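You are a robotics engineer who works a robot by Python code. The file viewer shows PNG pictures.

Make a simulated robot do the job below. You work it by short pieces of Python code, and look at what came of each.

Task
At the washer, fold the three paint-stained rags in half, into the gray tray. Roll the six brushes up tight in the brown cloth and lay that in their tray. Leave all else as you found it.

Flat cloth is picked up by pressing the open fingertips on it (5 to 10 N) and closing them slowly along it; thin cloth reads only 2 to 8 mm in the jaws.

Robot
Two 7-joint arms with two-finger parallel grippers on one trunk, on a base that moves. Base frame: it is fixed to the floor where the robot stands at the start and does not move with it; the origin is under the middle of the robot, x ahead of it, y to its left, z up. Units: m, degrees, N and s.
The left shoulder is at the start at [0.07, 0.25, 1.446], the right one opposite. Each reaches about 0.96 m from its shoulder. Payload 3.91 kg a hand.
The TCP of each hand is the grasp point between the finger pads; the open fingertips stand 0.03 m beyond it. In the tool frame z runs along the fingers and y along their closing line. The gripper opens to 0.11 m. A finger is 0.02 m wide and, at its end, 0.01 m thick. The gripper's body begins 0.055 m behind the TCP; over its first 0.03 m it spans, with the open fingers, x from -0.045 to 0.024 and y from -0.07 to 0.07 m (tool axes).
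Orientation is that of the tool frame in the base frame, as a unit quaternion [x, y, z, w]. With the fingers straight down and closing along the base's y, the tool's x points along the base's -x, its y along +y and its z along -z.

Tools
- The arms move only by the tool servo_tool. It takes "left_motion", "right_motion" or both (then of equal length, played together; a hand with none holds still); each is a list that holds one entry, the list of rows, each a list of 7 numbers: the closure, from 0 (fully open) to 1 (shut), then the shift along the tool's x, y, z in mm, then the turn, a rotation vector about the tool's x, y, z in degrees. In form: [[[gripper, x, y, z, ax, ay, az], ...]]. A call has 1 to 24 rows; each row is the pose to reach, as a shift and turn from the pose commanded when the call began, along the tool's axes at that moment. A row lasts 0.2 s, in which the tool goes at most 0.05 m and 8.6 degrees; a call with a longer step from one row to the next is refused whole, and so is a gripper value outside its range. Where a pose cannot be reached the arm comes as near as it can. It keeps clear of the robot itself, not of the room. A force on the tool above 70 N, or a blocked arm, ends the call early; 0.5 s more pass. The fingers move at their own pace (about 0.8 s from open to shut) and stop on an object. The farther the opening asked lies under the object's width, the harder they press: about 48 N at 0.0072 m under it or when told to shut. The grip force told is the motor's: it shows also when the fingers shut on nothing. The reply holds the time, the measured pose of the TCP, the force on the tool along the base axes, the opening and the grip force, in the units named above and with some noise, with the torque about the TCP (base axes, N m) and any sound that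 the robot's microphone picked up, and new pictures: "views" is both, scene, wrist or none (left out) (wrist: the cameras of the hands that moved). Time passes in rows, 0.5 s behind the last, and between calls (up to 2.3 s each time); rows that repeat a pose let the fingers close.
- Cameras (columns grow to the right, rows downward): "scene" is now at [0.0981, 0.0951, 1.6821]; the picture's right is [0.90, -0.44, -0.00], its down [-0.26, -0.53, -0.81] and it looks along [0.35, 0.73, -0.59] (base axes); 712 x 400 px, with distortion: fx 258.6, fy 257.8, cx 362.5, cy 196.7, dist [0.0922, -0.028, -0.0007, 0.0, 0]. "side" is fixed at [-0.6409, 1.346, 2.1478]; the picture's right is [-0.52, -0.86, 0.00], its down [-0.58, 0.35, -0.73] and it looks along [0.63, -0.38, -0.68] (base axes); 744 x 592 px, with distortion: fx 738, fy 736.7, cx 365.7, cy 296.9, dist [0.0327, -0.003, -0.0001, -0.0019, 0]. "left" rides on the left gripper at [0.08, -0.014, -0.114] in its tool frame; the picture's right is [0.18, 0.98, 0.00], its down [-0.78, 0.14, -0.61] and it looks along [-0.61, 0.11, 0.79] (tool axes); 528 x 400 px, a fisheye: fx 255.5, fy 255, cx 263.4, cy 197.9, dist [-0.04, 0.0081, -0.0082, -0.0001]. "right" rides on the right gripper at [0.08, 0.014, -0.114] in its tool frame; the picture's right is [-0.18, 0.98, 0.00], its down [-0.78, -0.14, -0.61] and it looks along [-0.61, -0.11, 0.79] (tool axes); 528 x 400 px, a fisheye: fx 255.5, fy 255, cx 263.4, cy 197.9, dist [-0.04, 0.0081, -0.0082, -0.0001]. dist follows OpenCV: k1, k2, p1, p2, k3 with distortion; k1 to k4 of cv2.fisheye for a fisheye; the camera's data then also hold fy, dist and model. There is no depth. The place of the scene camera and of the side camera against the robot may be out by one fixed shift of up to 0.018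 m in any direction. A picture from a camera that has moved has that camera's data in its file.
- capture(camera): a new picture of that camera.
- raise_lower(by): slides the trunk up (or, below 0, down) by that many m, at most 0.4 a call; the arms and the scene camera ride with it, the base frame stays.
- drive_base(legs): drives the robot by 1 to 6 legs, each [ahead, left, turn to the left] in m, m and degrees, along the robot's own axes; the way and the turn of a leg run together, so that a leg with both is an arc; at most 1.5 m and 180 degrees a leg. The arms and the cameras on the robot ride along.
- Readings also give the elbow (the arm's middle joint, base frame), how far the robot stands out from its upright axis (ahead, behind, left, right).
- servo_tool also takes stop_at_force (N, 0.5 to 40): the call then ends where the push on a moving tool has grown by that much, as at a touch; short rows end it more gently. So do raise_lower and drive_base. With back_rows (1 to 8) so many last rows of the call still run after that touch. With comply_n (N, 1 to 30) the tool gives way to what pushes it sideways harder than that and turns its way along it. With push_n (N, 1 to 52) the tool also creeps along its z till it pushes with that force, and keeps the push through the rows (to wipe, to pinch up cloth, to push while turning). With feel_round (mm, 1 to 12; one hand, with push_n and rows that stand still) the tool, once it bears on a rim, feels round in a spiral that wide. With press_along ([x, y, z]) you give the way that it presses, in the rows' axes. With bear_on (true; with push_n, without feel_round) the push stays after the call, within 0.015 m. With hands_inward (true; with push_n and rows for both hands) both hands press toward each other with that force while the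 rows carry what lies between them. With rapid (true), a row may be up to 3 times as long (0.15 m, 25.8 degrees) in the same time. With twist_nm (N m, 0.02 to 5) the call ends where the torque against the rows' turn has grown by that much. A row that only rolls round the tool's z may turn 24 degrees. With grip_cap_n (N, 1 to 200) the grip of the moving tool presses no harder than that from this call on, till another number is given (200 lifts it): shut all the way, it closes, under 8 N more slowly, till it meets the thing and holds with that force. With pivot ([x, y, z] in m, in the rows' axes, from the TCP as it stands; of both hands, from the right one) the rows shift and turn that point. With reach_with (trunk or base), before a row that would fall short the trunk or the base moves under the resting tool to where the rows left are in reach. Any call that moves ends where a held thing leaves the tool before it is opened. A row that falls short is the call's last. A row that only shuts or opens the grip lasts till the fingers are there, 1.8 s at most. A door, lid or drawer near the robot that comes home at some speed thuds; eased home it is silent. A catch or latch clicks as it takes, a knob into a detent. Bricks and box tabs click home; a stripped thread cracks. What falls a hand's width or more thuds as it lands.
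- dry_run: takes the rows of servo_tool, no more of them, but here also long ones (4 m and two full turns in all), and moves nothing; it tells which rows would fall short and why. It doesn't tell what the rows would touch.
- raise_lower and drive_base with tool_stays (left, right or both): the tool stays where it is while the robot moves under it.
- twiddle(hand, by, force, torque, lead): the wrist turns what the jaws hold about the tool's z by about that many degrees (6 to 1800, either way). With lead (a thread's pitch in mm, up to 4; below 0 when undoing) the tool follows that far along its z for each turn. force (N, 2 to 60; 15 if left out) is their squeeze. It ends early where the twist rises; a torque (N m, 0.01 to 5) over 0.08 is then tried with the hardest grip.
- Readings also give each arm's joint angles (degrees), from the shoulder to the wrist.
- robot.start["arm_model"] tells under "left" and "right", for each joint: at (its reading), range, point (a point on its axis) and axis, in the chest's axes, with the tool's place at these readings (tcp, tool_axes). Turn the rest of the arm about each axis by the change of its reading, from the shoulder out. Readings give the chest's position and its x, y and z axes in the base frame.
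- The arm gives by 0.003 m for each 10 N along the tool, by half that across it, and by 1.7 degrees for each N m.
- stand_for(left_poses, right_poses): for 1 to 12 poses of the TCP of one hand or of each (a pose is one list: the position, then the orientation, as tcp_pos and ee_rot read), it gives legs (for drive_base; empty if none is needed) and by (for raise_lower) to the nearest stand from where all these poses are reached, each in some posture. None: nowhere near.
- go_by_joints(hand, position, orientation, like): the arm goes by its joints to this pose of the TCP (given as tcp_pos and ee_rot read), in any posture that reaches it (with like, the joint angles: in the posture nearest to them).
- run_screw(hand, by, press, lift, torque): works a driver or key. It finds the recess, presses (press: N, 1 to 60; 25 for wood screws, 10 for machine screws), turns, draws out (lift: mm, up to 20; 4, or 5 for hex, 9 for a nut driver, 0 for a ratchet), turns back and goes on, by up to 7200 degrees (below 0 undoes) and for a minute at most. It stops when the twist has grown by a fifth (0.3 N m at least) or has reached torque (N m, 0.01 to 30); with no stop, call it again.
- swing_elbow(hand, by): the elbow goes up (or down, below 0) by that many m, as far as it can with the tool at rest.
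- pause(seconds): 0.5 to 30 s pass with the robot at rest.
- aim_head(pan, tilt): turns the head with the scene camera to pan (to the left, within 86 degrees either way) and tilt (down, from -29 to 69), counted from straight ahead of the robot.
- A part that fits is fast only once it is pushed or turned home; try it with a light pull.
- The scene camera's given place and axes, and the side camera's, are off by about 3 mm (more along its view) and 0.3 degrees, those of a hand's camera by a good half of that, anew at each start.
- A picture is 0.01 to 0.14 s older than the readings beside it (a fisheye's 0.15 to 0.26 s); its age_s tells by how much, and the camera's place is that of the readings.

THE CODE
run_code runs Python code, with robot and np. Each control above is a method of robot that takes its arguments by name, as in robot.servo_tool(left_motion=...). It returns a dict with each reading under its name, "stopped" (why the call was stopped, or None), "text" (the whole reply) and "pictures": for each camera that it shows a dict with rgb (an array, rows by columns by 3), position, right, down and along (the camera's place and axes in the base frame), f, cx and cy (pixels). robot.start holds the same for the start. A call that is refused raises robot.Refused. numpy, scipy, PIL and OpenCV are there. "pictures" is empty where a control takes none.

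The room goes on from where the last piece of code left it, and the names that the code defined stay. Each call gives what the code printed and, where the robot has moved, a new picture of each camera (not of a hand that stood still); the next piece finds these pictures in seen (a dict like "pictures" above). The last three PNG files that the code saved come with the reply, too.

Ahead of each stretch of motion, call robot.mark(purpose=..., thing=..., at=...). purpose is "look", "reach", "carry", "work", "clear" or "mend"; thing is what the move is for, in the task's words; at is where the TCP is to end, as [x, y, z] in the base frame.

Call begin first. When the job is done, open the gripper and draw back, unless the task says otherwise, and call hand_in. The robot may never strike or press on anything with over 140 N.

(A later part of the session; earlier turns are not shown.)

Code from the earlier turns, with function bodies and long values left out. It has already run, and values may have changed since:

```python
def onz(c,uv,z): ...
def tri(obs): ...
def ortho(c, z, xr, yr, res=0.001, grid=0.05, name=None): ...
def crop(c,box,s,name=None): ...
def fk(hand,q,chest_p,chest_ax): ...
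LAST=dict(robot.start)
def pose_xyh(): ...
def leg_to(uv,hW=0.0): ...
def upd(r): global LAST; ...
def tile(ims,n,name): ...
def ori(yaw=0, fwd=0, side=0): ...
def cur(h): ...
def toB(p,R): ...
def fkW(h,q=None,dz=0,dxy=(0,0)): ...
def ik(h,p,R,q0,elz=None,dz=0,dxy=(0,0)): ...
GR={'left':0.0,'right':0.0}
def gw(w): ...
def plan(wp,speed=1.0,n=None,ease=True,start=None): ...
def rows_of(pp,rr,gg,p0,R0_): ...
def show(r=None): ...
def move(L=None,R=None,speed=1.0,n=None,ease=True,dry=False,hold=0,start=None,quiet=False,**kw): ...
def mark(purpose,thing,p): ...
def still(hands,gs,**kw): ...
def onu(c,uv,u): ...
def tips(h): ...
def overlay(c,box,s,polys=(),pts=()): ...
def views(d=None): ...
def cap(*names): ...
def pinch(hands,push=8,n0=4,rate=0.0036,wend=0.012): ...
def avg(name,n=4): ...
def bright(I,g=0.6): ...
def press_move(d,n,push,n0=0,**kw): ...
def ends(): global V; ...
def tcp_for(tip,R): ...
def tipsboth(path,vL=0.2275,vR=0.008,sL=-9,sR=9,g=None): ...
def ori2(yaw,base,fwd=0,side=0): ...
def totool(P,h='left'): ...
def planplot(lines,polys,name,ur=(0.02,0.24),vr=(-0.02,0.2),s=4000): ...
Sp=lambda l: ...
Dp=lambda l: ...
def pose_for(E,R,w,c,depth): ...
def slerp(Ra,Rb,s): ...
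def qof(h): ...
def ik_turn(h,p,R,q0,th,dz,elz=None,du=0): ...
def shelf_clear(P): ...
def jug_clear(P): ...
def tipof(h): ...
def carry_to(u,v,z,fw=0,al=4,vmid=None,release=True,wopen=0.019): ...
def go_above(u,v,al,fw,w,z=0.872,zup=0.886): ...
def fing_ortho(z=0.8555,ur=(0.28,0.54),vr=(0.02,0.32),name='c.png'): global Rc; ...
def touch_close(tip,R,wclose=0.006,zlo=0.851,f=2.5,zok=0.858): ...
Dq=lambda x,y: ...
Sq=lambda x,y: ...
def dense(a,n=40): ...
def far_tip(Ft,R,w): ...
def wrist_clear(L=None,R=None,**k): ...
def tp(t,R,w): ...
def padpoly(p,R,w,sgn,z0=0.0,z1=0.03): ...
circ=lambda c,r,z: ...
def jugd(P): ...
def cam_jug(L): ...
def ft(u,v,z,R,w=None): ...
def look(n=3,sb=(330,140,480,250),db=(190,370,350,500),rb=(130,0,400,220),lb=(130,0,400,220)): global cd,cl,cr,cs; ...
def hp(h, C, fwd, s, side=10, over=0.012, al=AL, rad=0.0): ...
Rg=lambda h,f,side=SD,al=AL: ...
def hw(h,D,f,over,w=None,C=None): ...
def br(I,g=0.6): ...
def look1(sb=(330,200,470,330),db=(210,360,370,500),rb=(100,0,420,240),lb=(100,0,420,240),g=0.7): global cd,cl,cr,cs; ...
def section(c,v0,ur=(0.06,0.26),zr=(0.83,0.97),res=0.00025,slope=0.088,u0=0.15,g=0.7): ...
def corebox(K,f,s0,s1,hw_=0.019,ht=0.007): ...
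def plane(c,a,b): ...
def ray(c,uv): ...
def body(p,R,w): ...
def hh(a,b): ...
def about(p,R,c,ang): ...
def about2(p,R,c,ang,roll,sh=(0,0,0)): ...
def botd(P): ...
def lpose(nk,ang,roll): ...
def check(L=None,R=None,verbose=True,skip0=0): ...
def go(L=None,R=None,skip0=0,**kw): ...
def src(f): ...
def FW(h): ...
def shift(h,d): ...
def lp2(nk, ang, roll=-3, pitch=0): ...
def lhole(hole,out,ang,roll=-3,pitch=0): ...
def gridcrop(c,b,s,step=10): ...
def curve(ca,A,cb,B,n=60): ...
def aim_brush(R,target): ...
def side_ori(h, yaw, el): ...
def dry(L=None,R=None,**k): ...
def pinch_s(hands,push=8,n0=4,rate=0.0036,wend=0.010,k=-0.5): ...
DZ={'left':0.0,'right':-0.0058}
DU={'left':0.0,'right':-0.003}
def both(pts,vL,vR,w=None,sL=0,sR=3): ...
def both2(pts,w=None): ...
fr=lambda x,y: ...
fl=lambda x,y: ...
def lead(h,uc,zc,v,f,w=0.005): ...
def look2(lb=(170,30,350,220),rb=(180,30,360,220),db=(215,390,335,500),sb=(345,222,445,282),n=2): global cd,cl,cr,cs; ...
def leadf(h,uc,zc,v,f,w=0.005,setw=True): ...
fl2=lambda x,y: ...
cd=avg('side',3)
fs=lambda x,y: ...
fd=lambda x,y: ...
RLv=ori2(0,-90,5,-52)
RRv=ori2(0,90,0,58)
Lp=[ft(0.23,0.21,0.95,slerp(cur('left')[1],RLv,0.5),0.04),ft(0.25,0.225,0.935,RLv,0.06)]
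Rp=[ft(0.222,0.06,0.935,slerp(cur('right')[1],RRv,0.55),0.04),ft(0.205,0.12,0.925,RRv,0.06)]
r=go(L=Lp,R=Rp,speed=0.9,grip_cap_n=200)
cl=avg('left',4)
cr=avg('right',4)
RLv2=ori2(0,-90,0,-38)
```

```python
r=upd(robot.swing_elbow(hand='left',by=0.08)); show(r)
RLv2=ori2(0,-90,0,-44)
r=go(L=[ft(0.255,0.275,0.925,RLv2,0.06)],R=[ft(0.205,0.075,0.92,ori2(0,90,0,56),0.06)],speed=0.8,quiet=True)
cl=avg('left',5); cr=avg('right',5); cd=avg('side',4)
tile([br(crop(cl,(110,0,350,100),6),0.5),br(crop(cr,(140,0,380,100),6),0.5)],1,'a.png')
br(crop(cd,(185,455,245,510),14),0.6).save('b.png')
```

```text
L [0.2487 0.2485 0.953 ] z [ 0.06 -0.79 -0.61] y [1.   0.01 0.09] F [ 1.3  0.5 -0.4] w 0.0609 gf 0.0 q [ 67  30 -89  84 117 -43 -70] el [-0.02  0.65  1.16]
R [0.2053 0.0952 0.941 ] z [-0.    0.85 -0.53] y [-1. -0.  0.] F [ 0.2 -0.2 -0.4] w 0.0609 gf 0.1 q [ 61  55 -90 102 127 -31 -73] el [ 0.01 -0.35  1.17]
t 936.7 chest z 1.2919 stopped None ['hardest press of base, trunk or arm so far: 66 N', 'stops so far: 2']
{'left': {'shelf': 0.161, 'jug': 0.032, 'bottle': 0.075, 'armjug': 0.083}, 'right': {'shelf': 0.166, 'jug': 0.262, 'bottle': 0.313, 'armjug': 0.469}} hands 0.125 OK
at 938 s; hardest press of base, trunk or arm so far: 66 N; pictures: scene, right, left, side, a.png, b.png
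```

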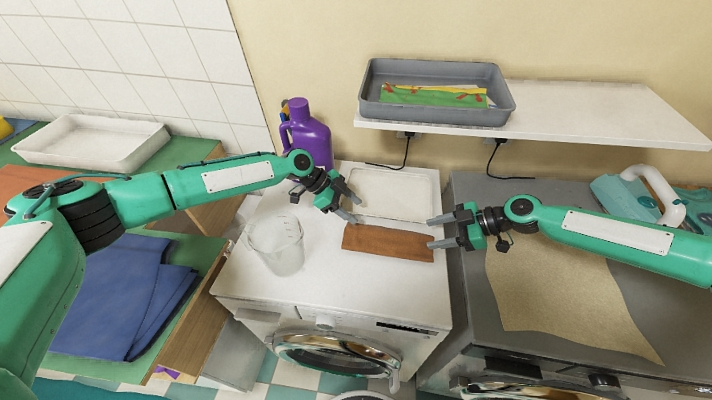

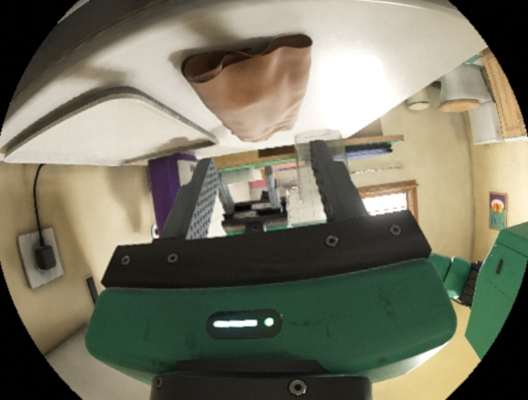

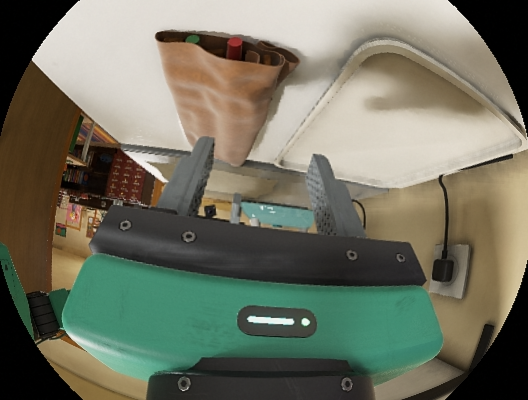

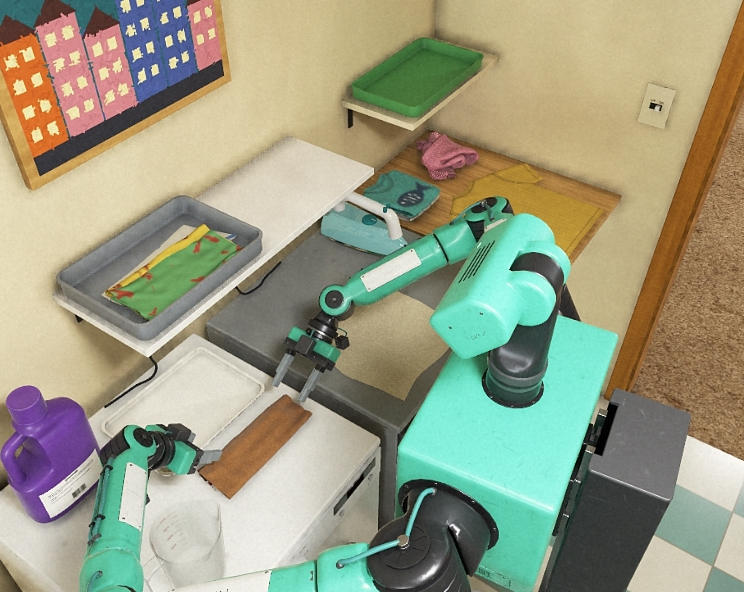

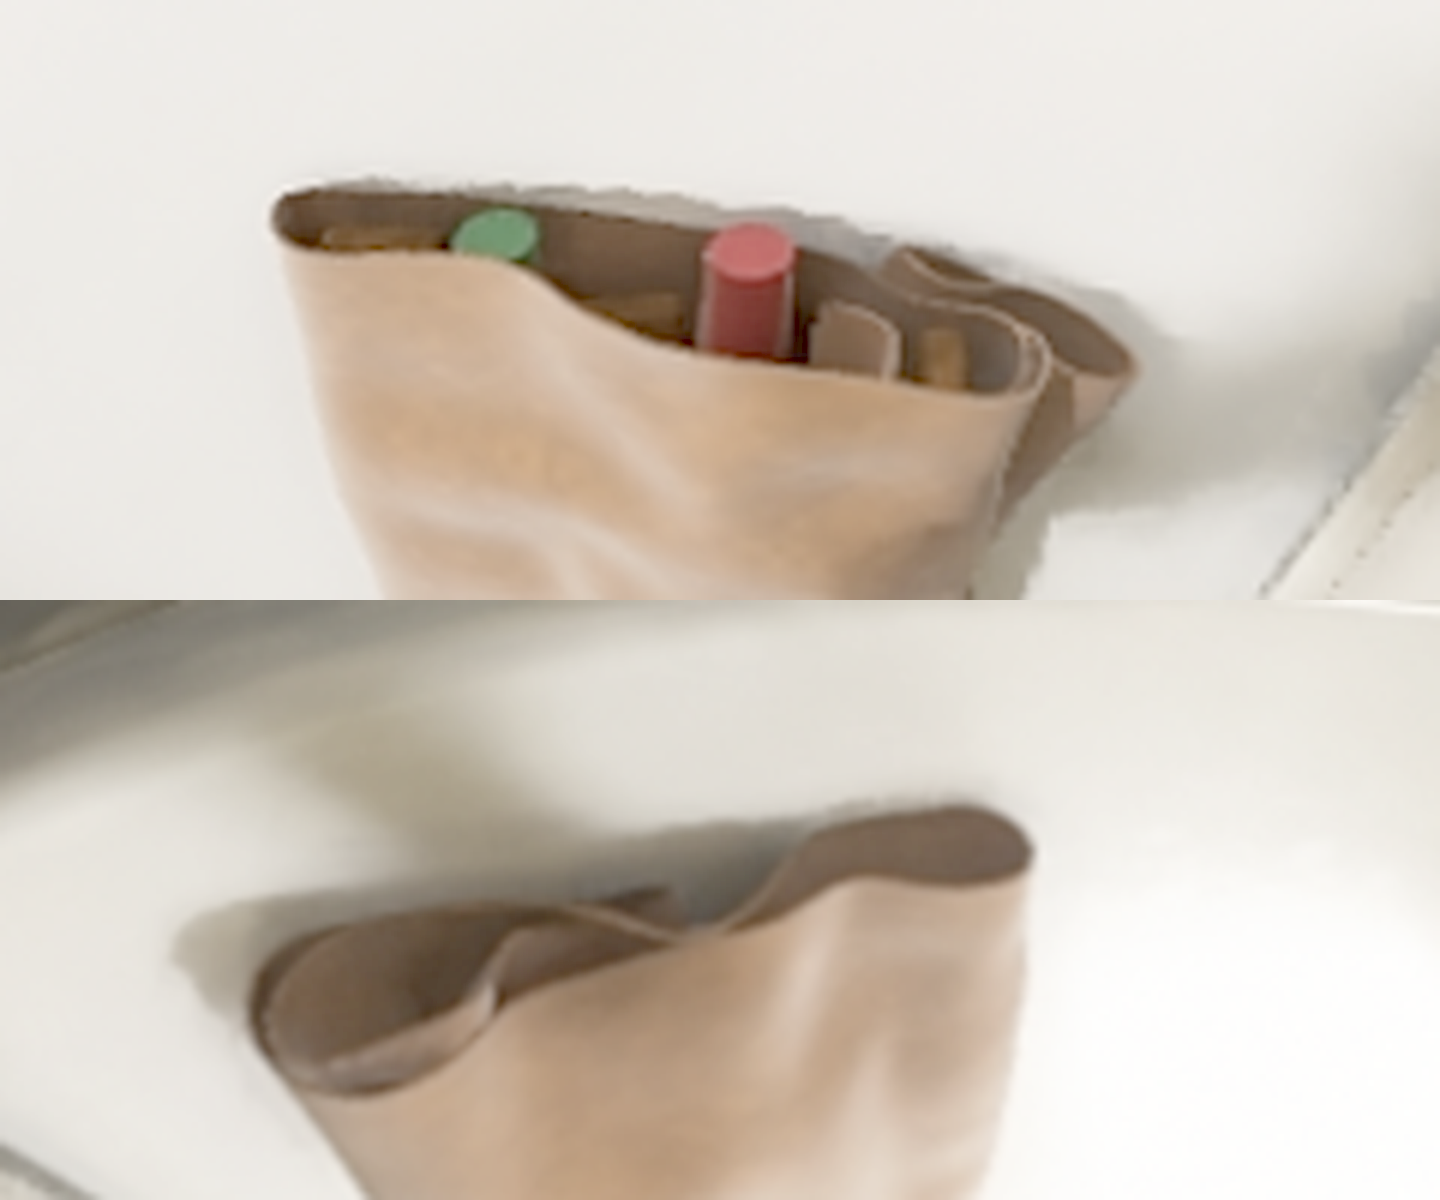

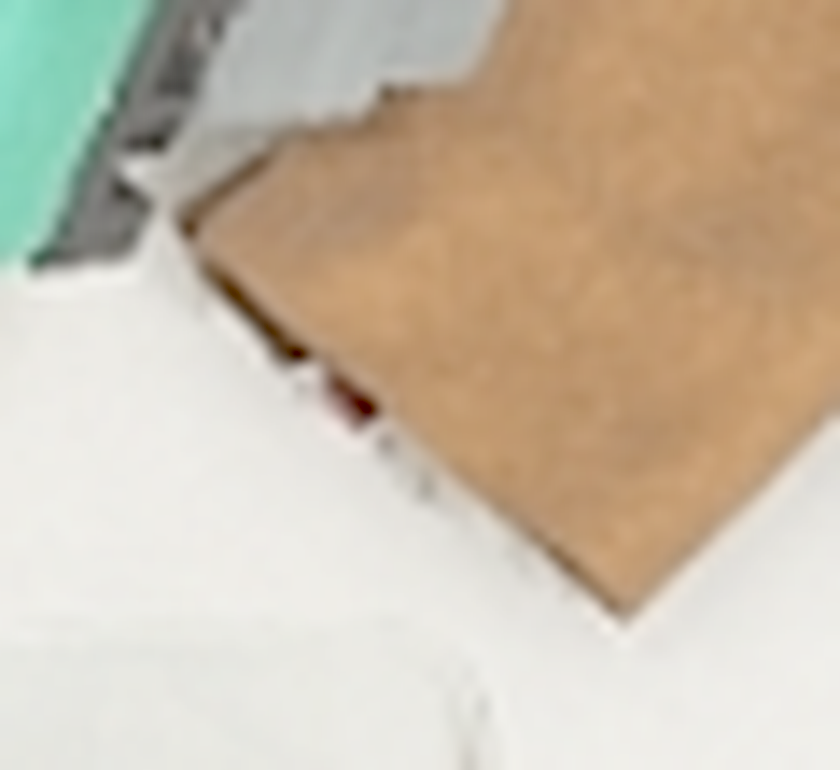

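```python
cs=avg('scene',5)
tile([gridcrop(cl,(240,25,315,110),9),gridcrop(cs,(336,215,366,240),24,5)],2,'a.png')
for z in (0.856,0.862,0.868): print(z,np.round(onz(cl,(299.3,60.8),z)[0],3))
print('right-cam tip',tri([(cl,(299.3,60.8)),(cr,(226,125))]))
tile([br(ortho(c,0.862,(0.15,0.31),(0.22,0.36),res=0.0002,grid=0.01),0.7) for c in (cl,cs)],2,'b.png')
```

```text
0.856 [0.266 0.297 0.856]
0.862 [0.265 0.304 0.862]
0.868 [0.264 0.311 0.868]
right-cam tip (array([0.2703, 0.2787, 0.8403]), [0.0005, 0.0005])
at 938 s; hardest press of base, trunk or arm so far: 66 N; pictures: a.png, b.png
```

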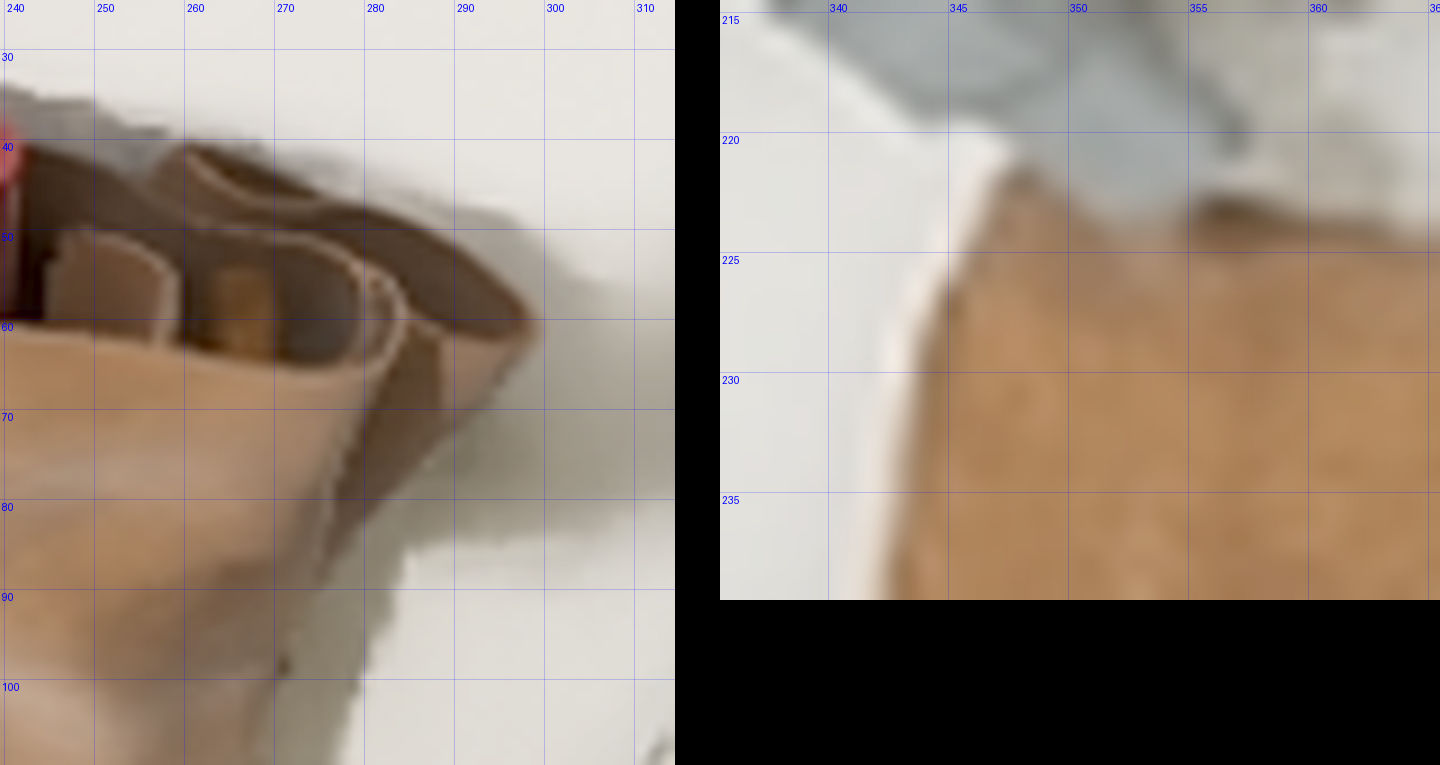

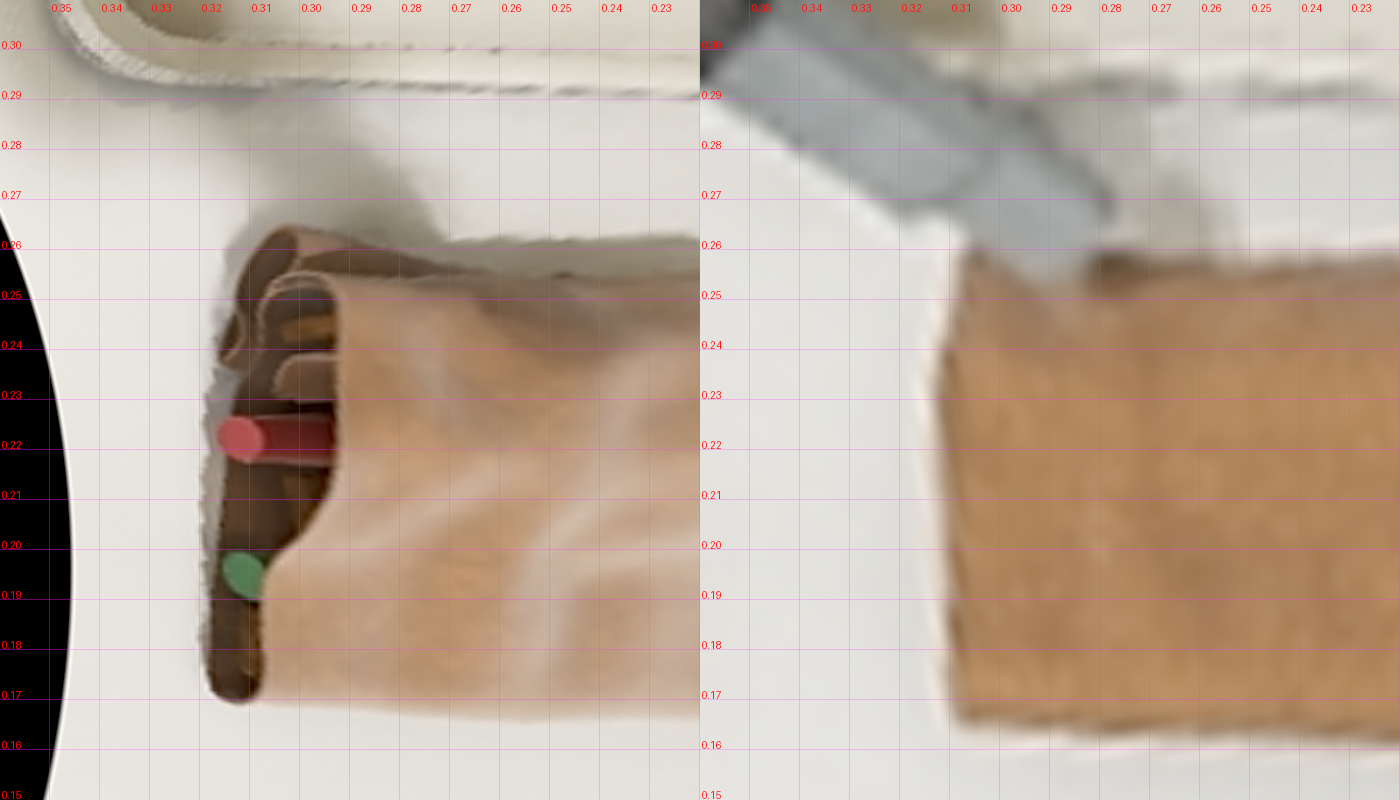

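```python
RH=ori2(-2,90,0,3); RLp=ori2(0,-90,0,-8)
Lp=[ft(0.262,0.30,0.945,slerp(cur('left')[1],RLp,0.5),0.04),ft(0.268,0.335,0.945,RLp,0.035)]
Rp=[ft(0.225,0.13,0.93,slerp(cur('right')[1],RH,0.6),0.04),ft(0.243,0.195,0.895,RH,0.034)]
mark('mend','brown cloth',tcp_for((0.243,0.195,0.86),RH))
r=go(L=Lp,R=Rp,speed=0.9)
look2(lb=(100,60,400,260),rb=(130,0,420,240),db=(180,370,340,510),sb=(325,200,450,280),n=2)
br(ortho(cr,0.862,(0.15,0.31),(0.08,0.26),res=0.0002,grid=0.01),0.7).save('b.png')
```

```text
{'left': {'shelf': 0.097, 'jug': 0.034, 'bottle': 0.062, 'armjug': 0.114}, 'right': {'shelf': 0.096, 'jug': 0.155, 'bottle': 0.19, 'armjug': 0.245}} hands 0.068 OK
L [0.2674 0.3403 0.9744] z [ 0.01 -0.14 -0.99] y [1.   0.   0.01] F [ 0.3  0.3 -0.5] w 0.036 gf 0.1 q [  90   25 -109   84   97  -65  -41] el [0.02 0.62 1.28]
R [0.2434 0.1938 0.9244] z [-0.    0.05 -1.  ] y [-1.    0.04  0.  ] F [-0.2 -0.5 -0.2] w 0.0331 gf 0.1 q [  89   20 -115   88   90  -62  -12] el [ 0.14 -0.14  1.28]
t 941.7 chest z 1.2927 stopped None ["left joints allow a turn about the tool's z of: [130.0, -230.0]", "right joints allow a turn about the tool's z of: [180.0, -160.0]", 'hardest press of base, trunk or arm so far: 66 N', 'stops so far: 2']
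at 942 s; hardest press of base, trunk or arm so far: 66 N; pictures: scene, right, left, side, a.png, b.png
```

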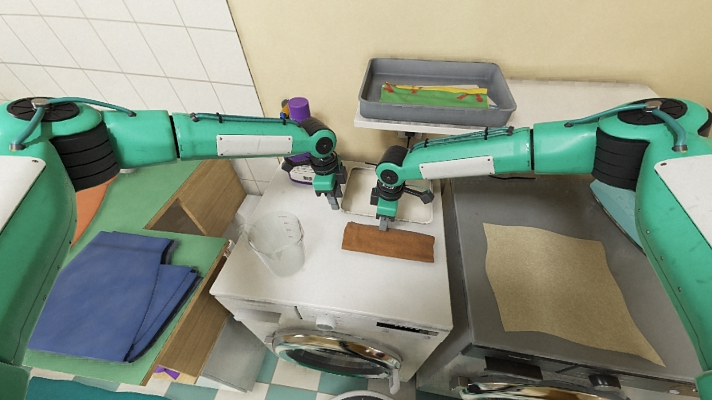

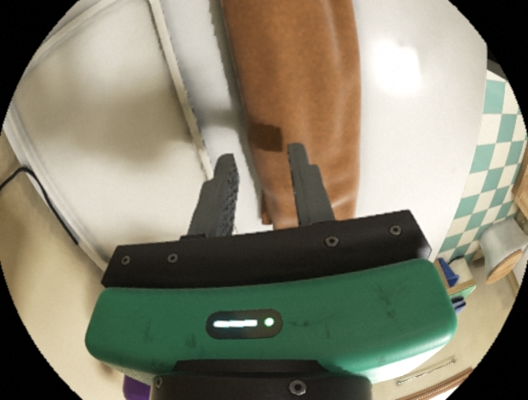

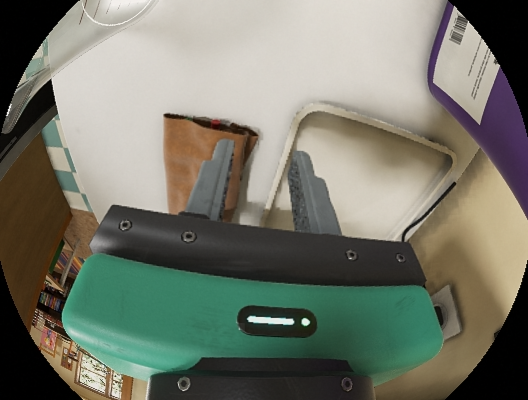

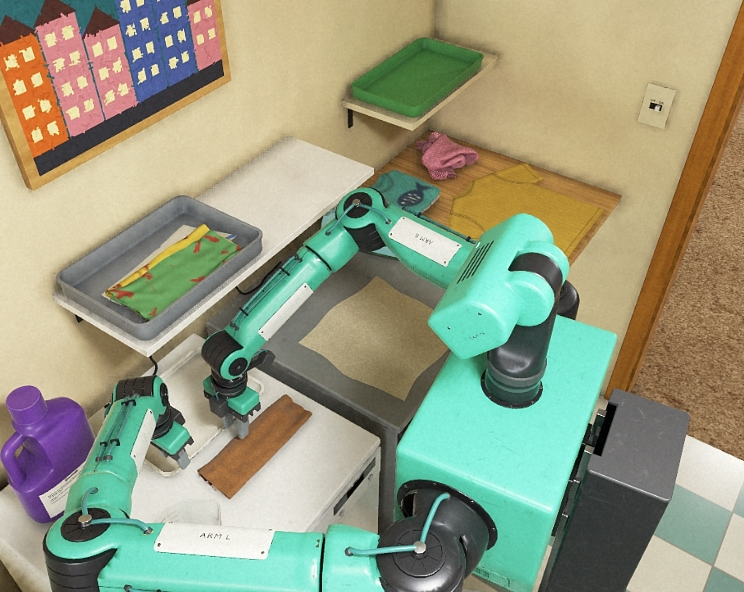

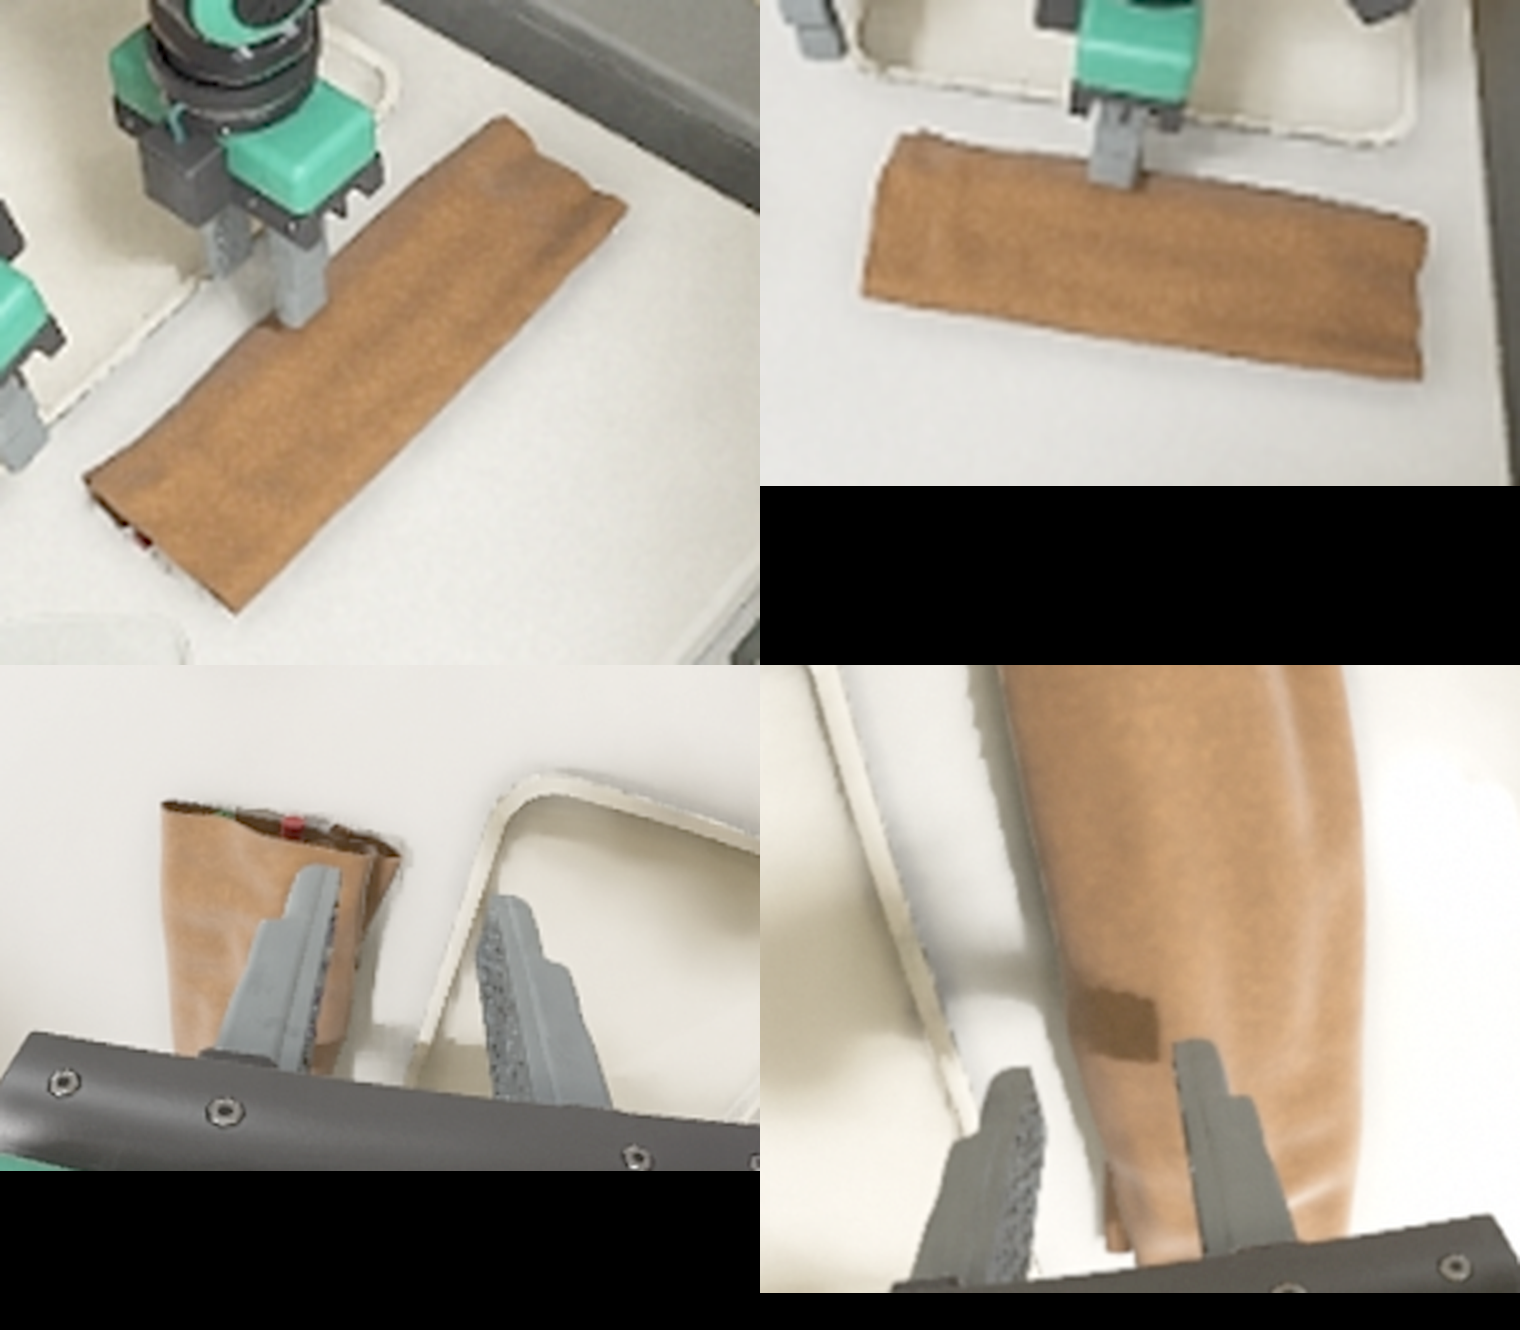

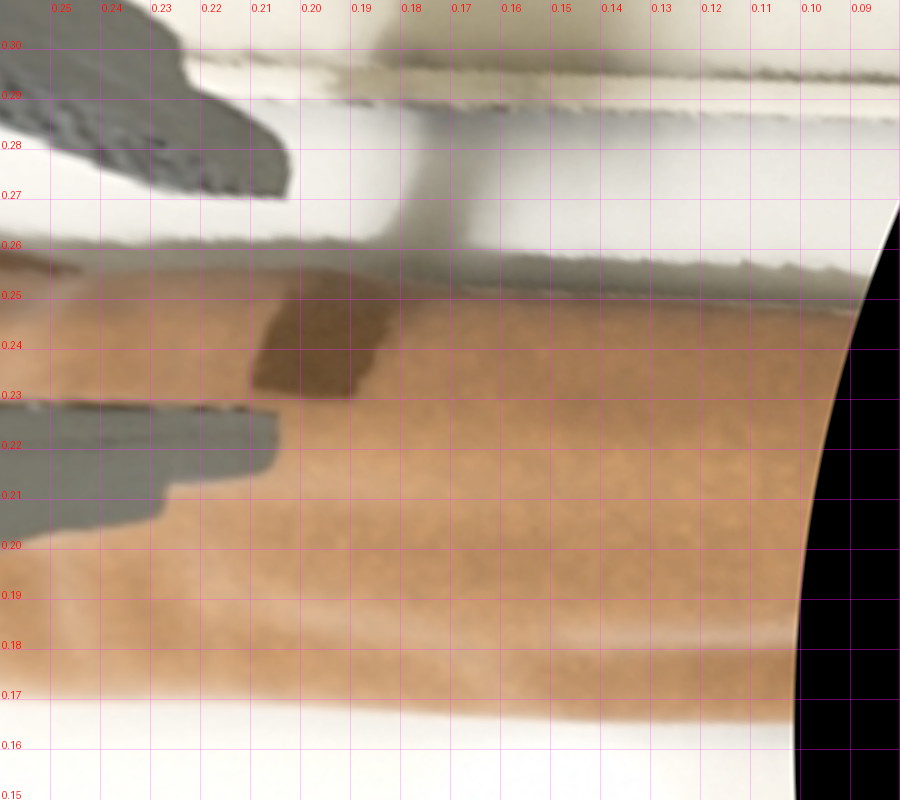

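```python
r=go(R=[ft(0.2435,0.192,0.872,RH,0.034),ft(0.2435,0.192,0.855,RH,0.034)],speed=0.35,stop_at_force=2)
print(tipof('right'))
r=still(['right'],[1,1],grip_cap_n=10)
look2(lb=(130,80,300,230),rb=(130,0,420,240),db=(180,370,340,510),sb=(325,200,450,280),n=1)
```

```text
{'right': {'shelf': 0.102, 'jug': 0.158, 'bottle': 0.192, 'armjug': 0.232}} hands 0.078 OK
L [0.2674 0.3401 0.9742] z [ 0.01 -0.14 -0.99] y [1.   0.   0.01] F [ 0.2  0.  -0.3] w 0.036 gf 0.1 q [  89   25 -109   84   97  -64  -41] el [0.02 0.62 1.28]
R [0.2433 0.1902 0.9035] z [ 0.    0.05 -1.  ] y [-1.    0.03 -0.  ] F [-0.2 -0.7  1.4] w 0.0331 gf 0.1 q [  87   20 -116   87   89  -60  -12] el [ 0.14 -0.13  1.27]
t 943.5 chest z 1.2953 stopped stopped in row 4 (right hand): the force on the tool changed by as much as was asked; the commanded pose now lies on the row's line, as far along as the tool got ["right joints allow a turn about the tool's z of: [180.0, -160.0]", 'hardest press of base, trunk or arm so far: 66 N', 'stops so far: 2', "stopped in row 4 (right hand): the force on the tool changed by as much as was asked; the commanded pose now lies on the row's line, as far along as the tool got"]
[0.2434 0.1917 0.8735]
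L [0.2675 0.3403 0.9744] z [ 0.01 -0.14 -0.99] y [1.   0.   0.01] F [ 0.5  0.3 -0.6] w 0.036 gf 0.0 q [  89   25 -109   84   97  -64  -41] el [0.02 0.62 1.28]
R [0.2435 0.1899 0.9031] z [ 0.    0.05 -1.  ] y [-1.    0.03 -0.  ] F [-0.1 -0.2  0. ] w 0.0006 gf 0.0 q [  87   20 -116   87   89  -60  -12] el [ 0.14 -0.14  1.26]
t 945.9 chest z 1.2953 stopped None ["right joints allow a turn about the tool's z of: [180.0, -160.0]", 'hardest press of base, trunk or arm so far: 66 N', 'stops so far: 2']
at 946 s; hardest press of base, trunk or arm so far: 66 N; pictures: scene, right, side, a.png
```

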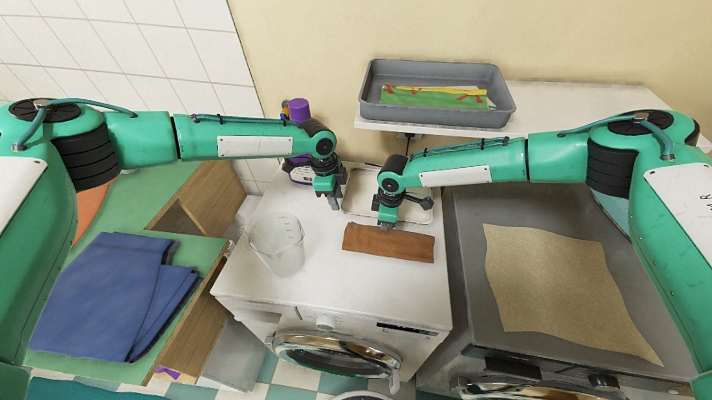

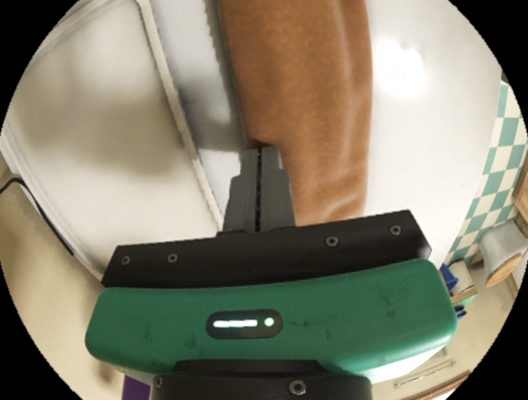

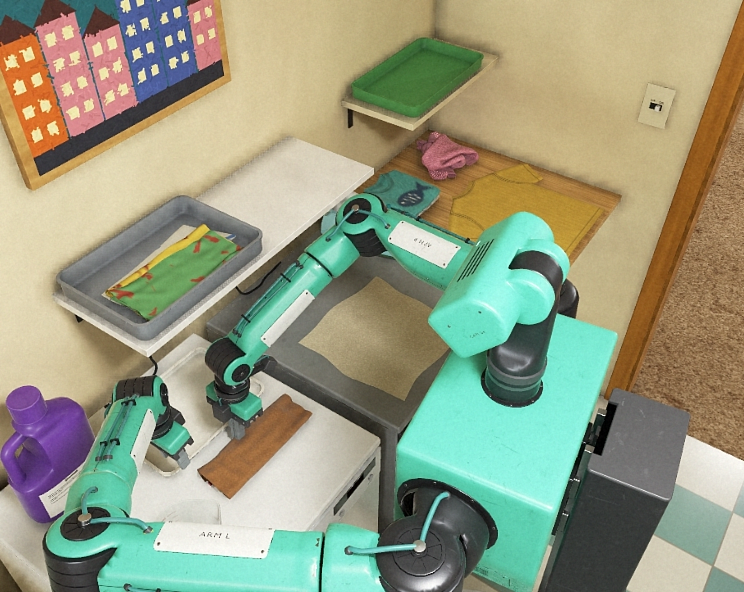

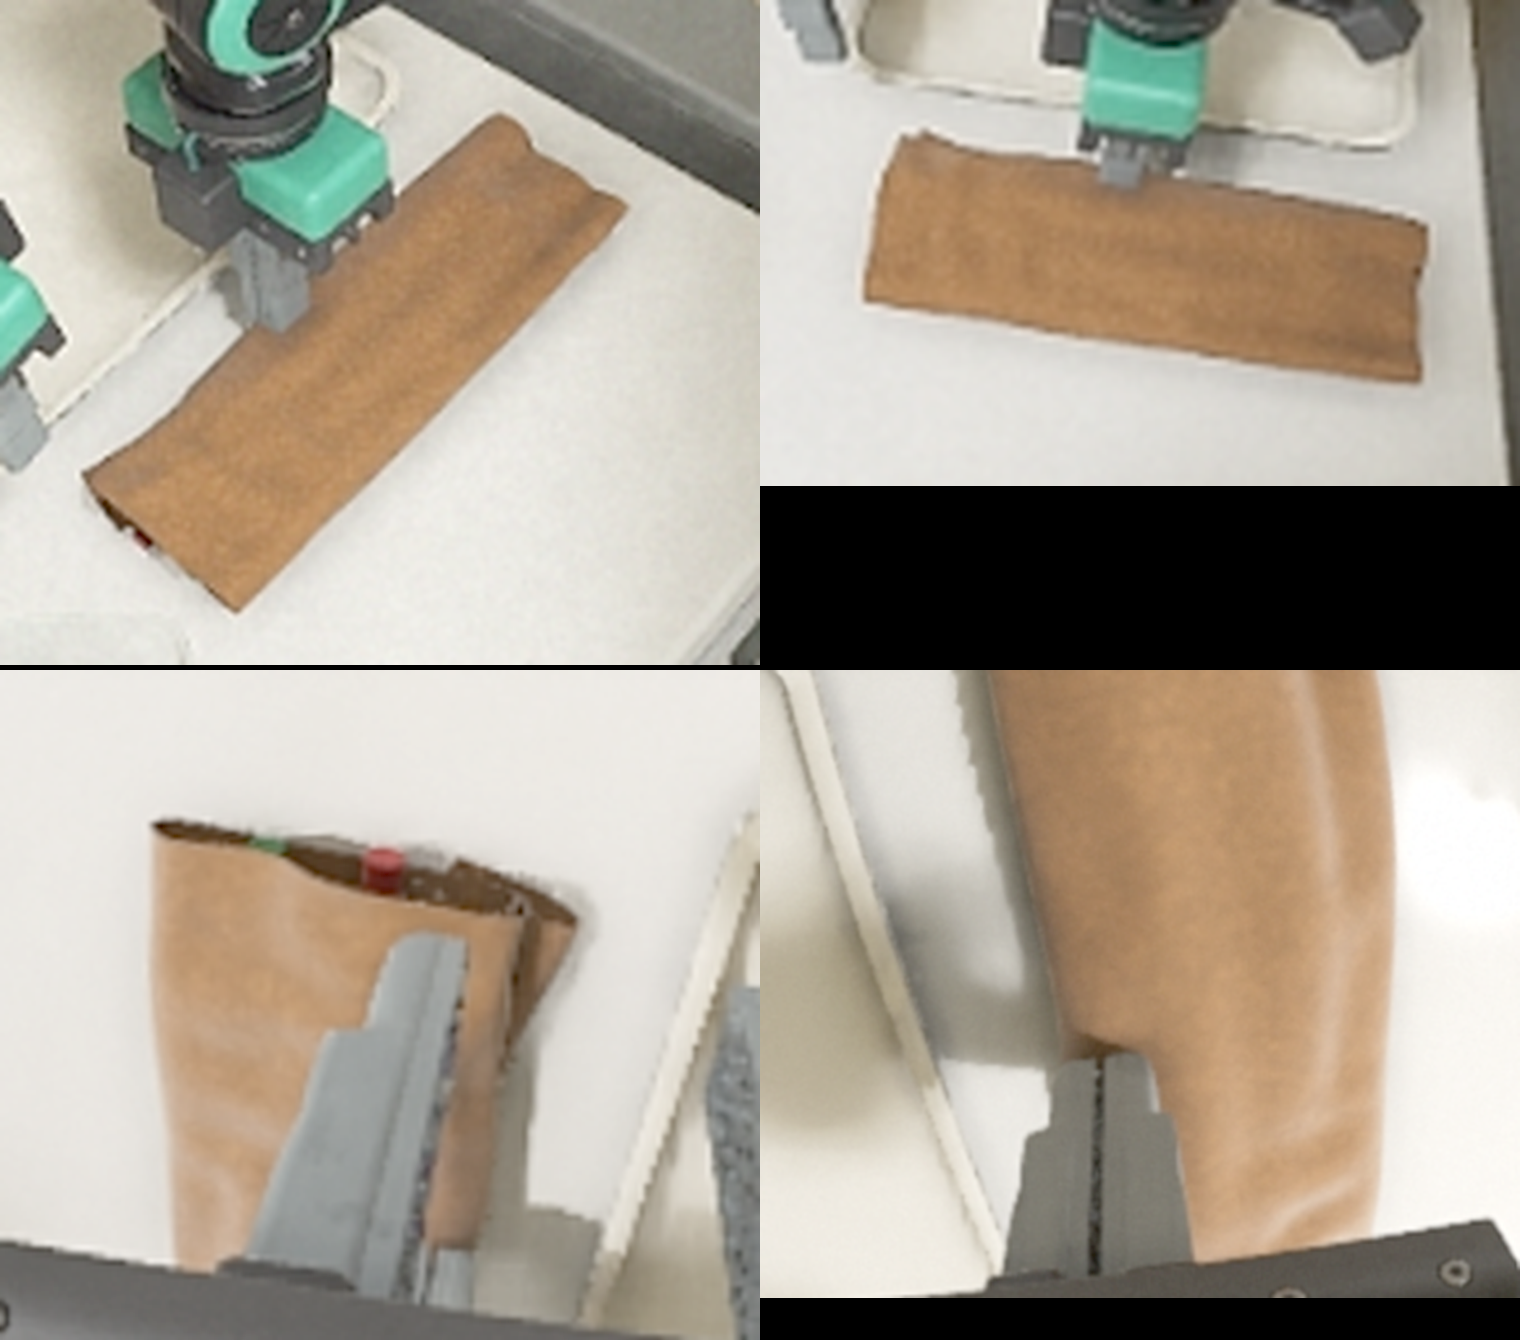

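```python
RH=ori2(-2.5,90,0,2)
mark('mend','brown cloth',tcp_for((0.211,0.2,0.85),RH))
r=go(R=[ft(0.238,0.194,0.886,RH,0.012),ft(0.213,0.199,0.889,RH,0.101)],n=6,grip_cap_n=200,quiet=True)
print(LAST['right_grip_width'])
r=go(R=[ft(0.2105,0.2,0.865,RH,0.101),ft(0.2105,0.2,0.8495,RH,0.101)],speed=0.5,stop_at_force=2.5)
print(tipof('right'))
look2(lb=(130,80,300,230),rb=(100,0,450,240),db=(180,370,340,510),sb=(325,200,450,280),n=1)
```

```text
{'right': {'shelf': 0.106, 'jug': 0.14, 'bottle': 0.193, 'armjug': 0.226}} hands 0.064 OK
0.1009
{'right': {'shelf': 0.134, 'jug': 0.138, 'bottle': 0.202, 'armjug': 0.215}} hands 0.071 OK
L [0.2674 0.3403 0.9743] z [ 0.01 -0.14 -0.99] y [1.   0.   0.01] F [ 0.4 -0.1 -0.3] w 0.036 gf 0.0 q [  90   25 -108   84   97  -65  -41] el [0.02 0.63 1.28]
R [0.211  0.199  0.8796] z [ 0.    0.03 -1.  ] y [-1.    0.04  0.  ] F [-0.3 -0.5  0. ] w 0.1009 gf 0.1 q [  86   18 -118   90   85  -59   -5] el [ 0.14 -0.12  1.25]
t 949.6 chest z 1.2916 stopped None ["right joints allow a turn about the tool's z of: [180.0, -160.0]", 'hardest press of base, trunk or arm so far: 66 N', 'stops so far: 2']
[0.2111 0.2    0.8496]
at 950 s; hardest press of base, trunk or arm so far: 66 N; pictures: scene, right, side, a.png
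```

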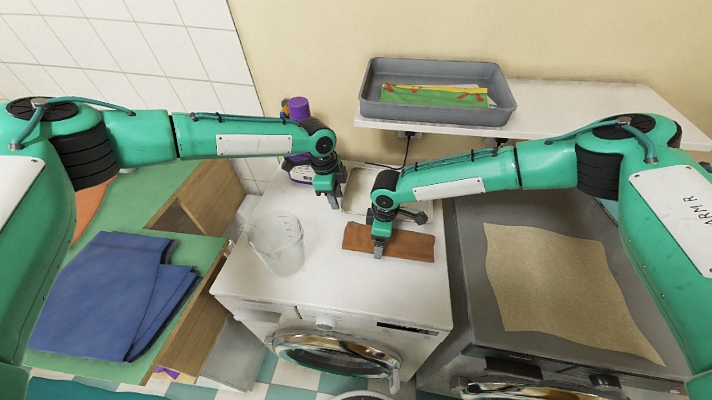

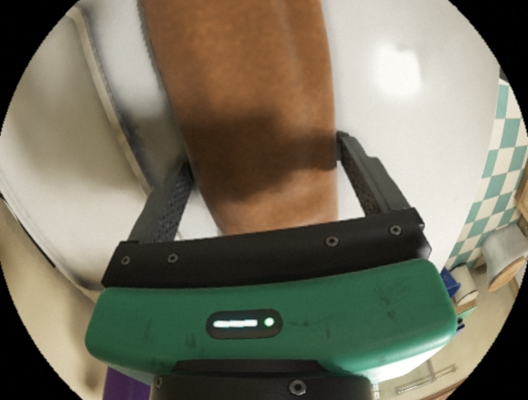

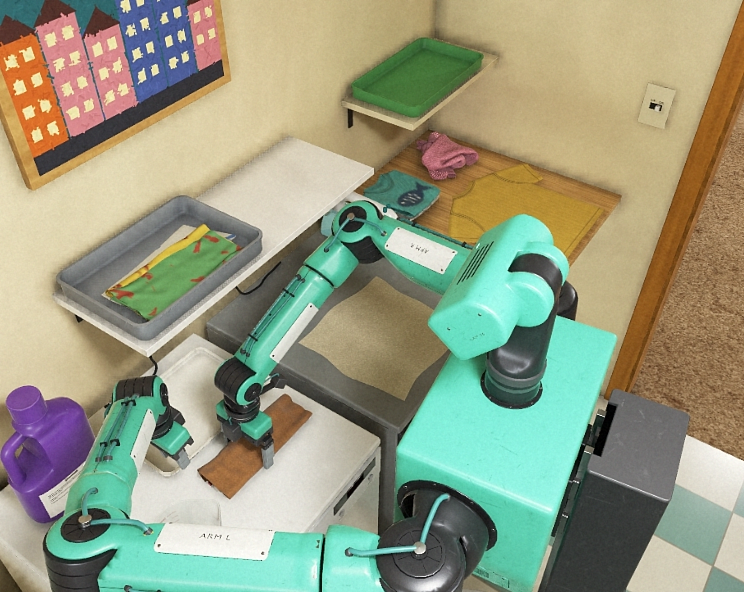

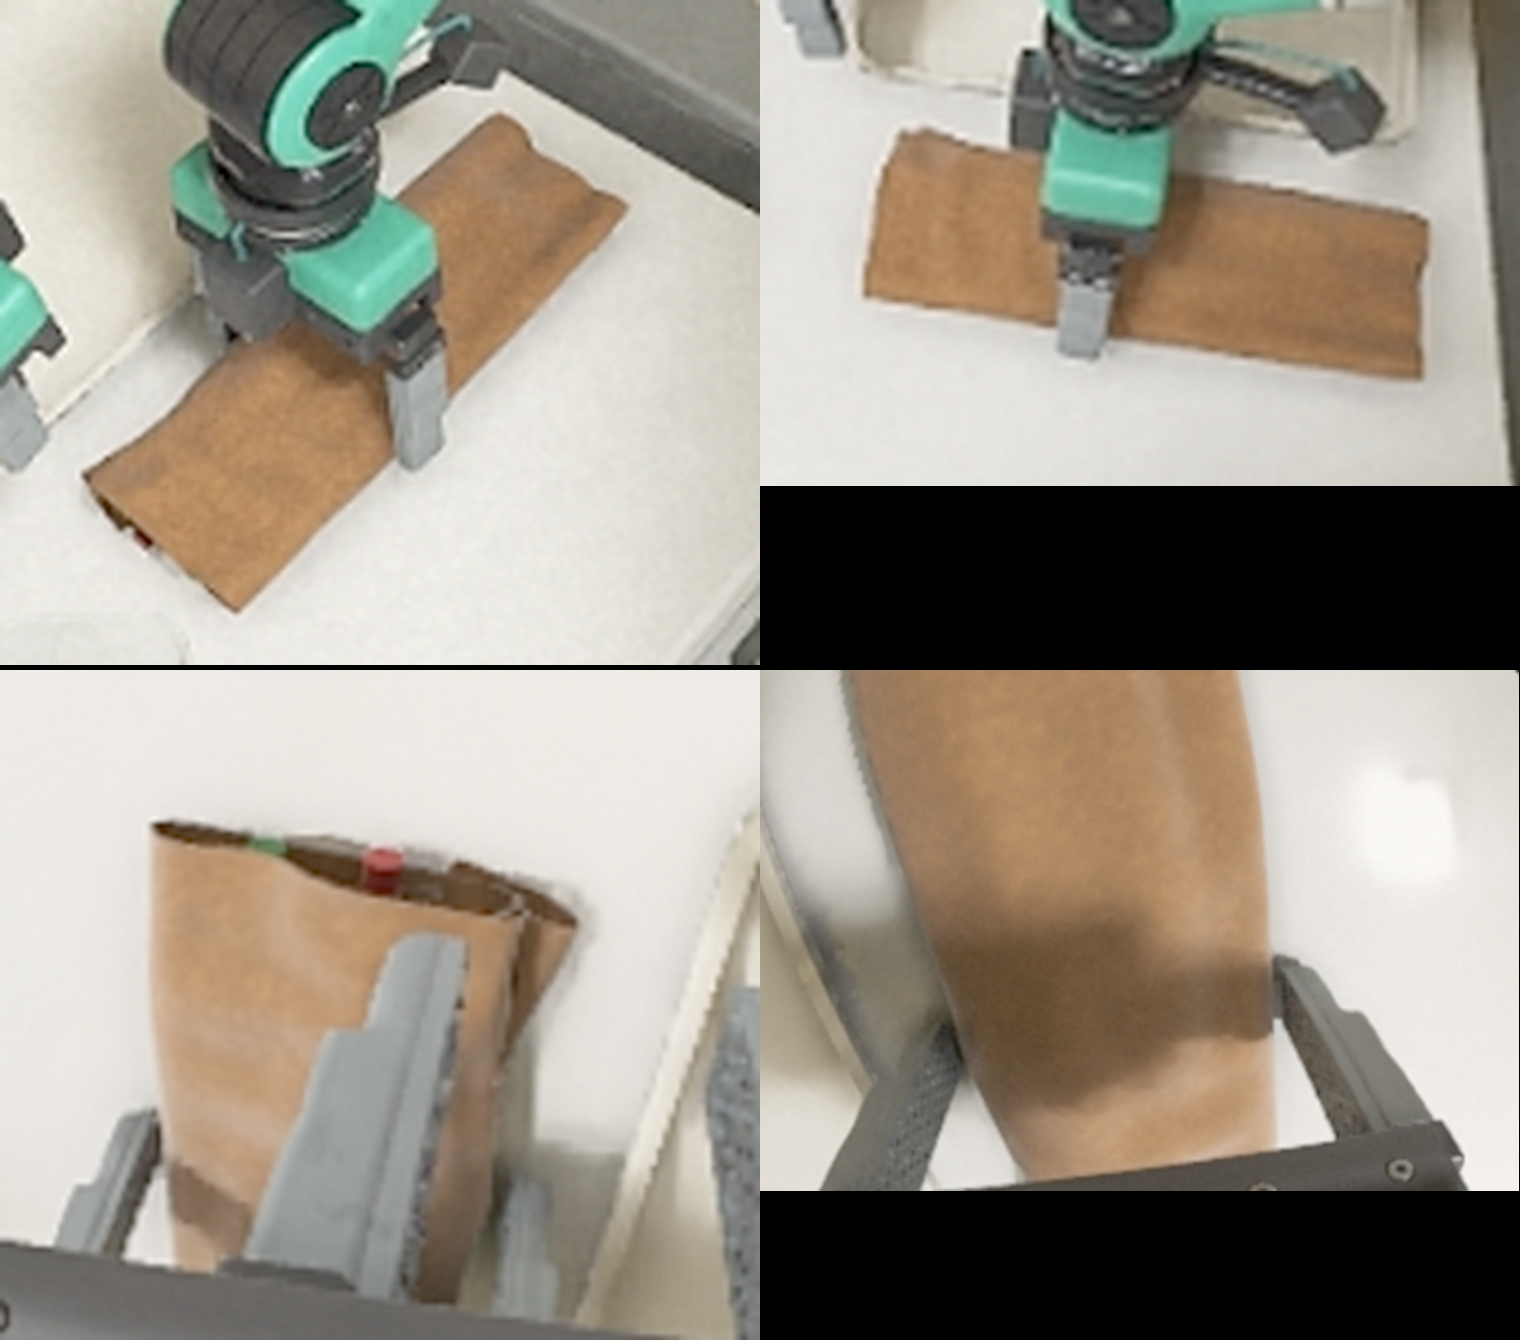

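```python
print(DU,DZ)
print(tipof('left'),tipof('right'))
```

```text
{'left': 0.0, 'right': -0.002} {'left': 0.0, 'right': -0.0058}
[0.2676 0.3359 0.9446] [0.2111 0.2    0.8496]
at 950 s; hardest press of base, trunk or arm so far: 66 N; pictures: none, as the robot has not moved
```

```python
look2()
ims=[br(crop(cs,(325,200,450,280),7)), br(crop(cd,(180,370,340,510),5))]
tile(ims,2,'b.png')
tile([br(crop(cl,(0,0,528,400),1.8)),br(crop(cr,(0,0,528,400),1.8))],2,'c.png')
```

```text
at 950 s; hardest press of base, trunk or arm so far: 66 N; pictures: a.png, b.png, c.png
```

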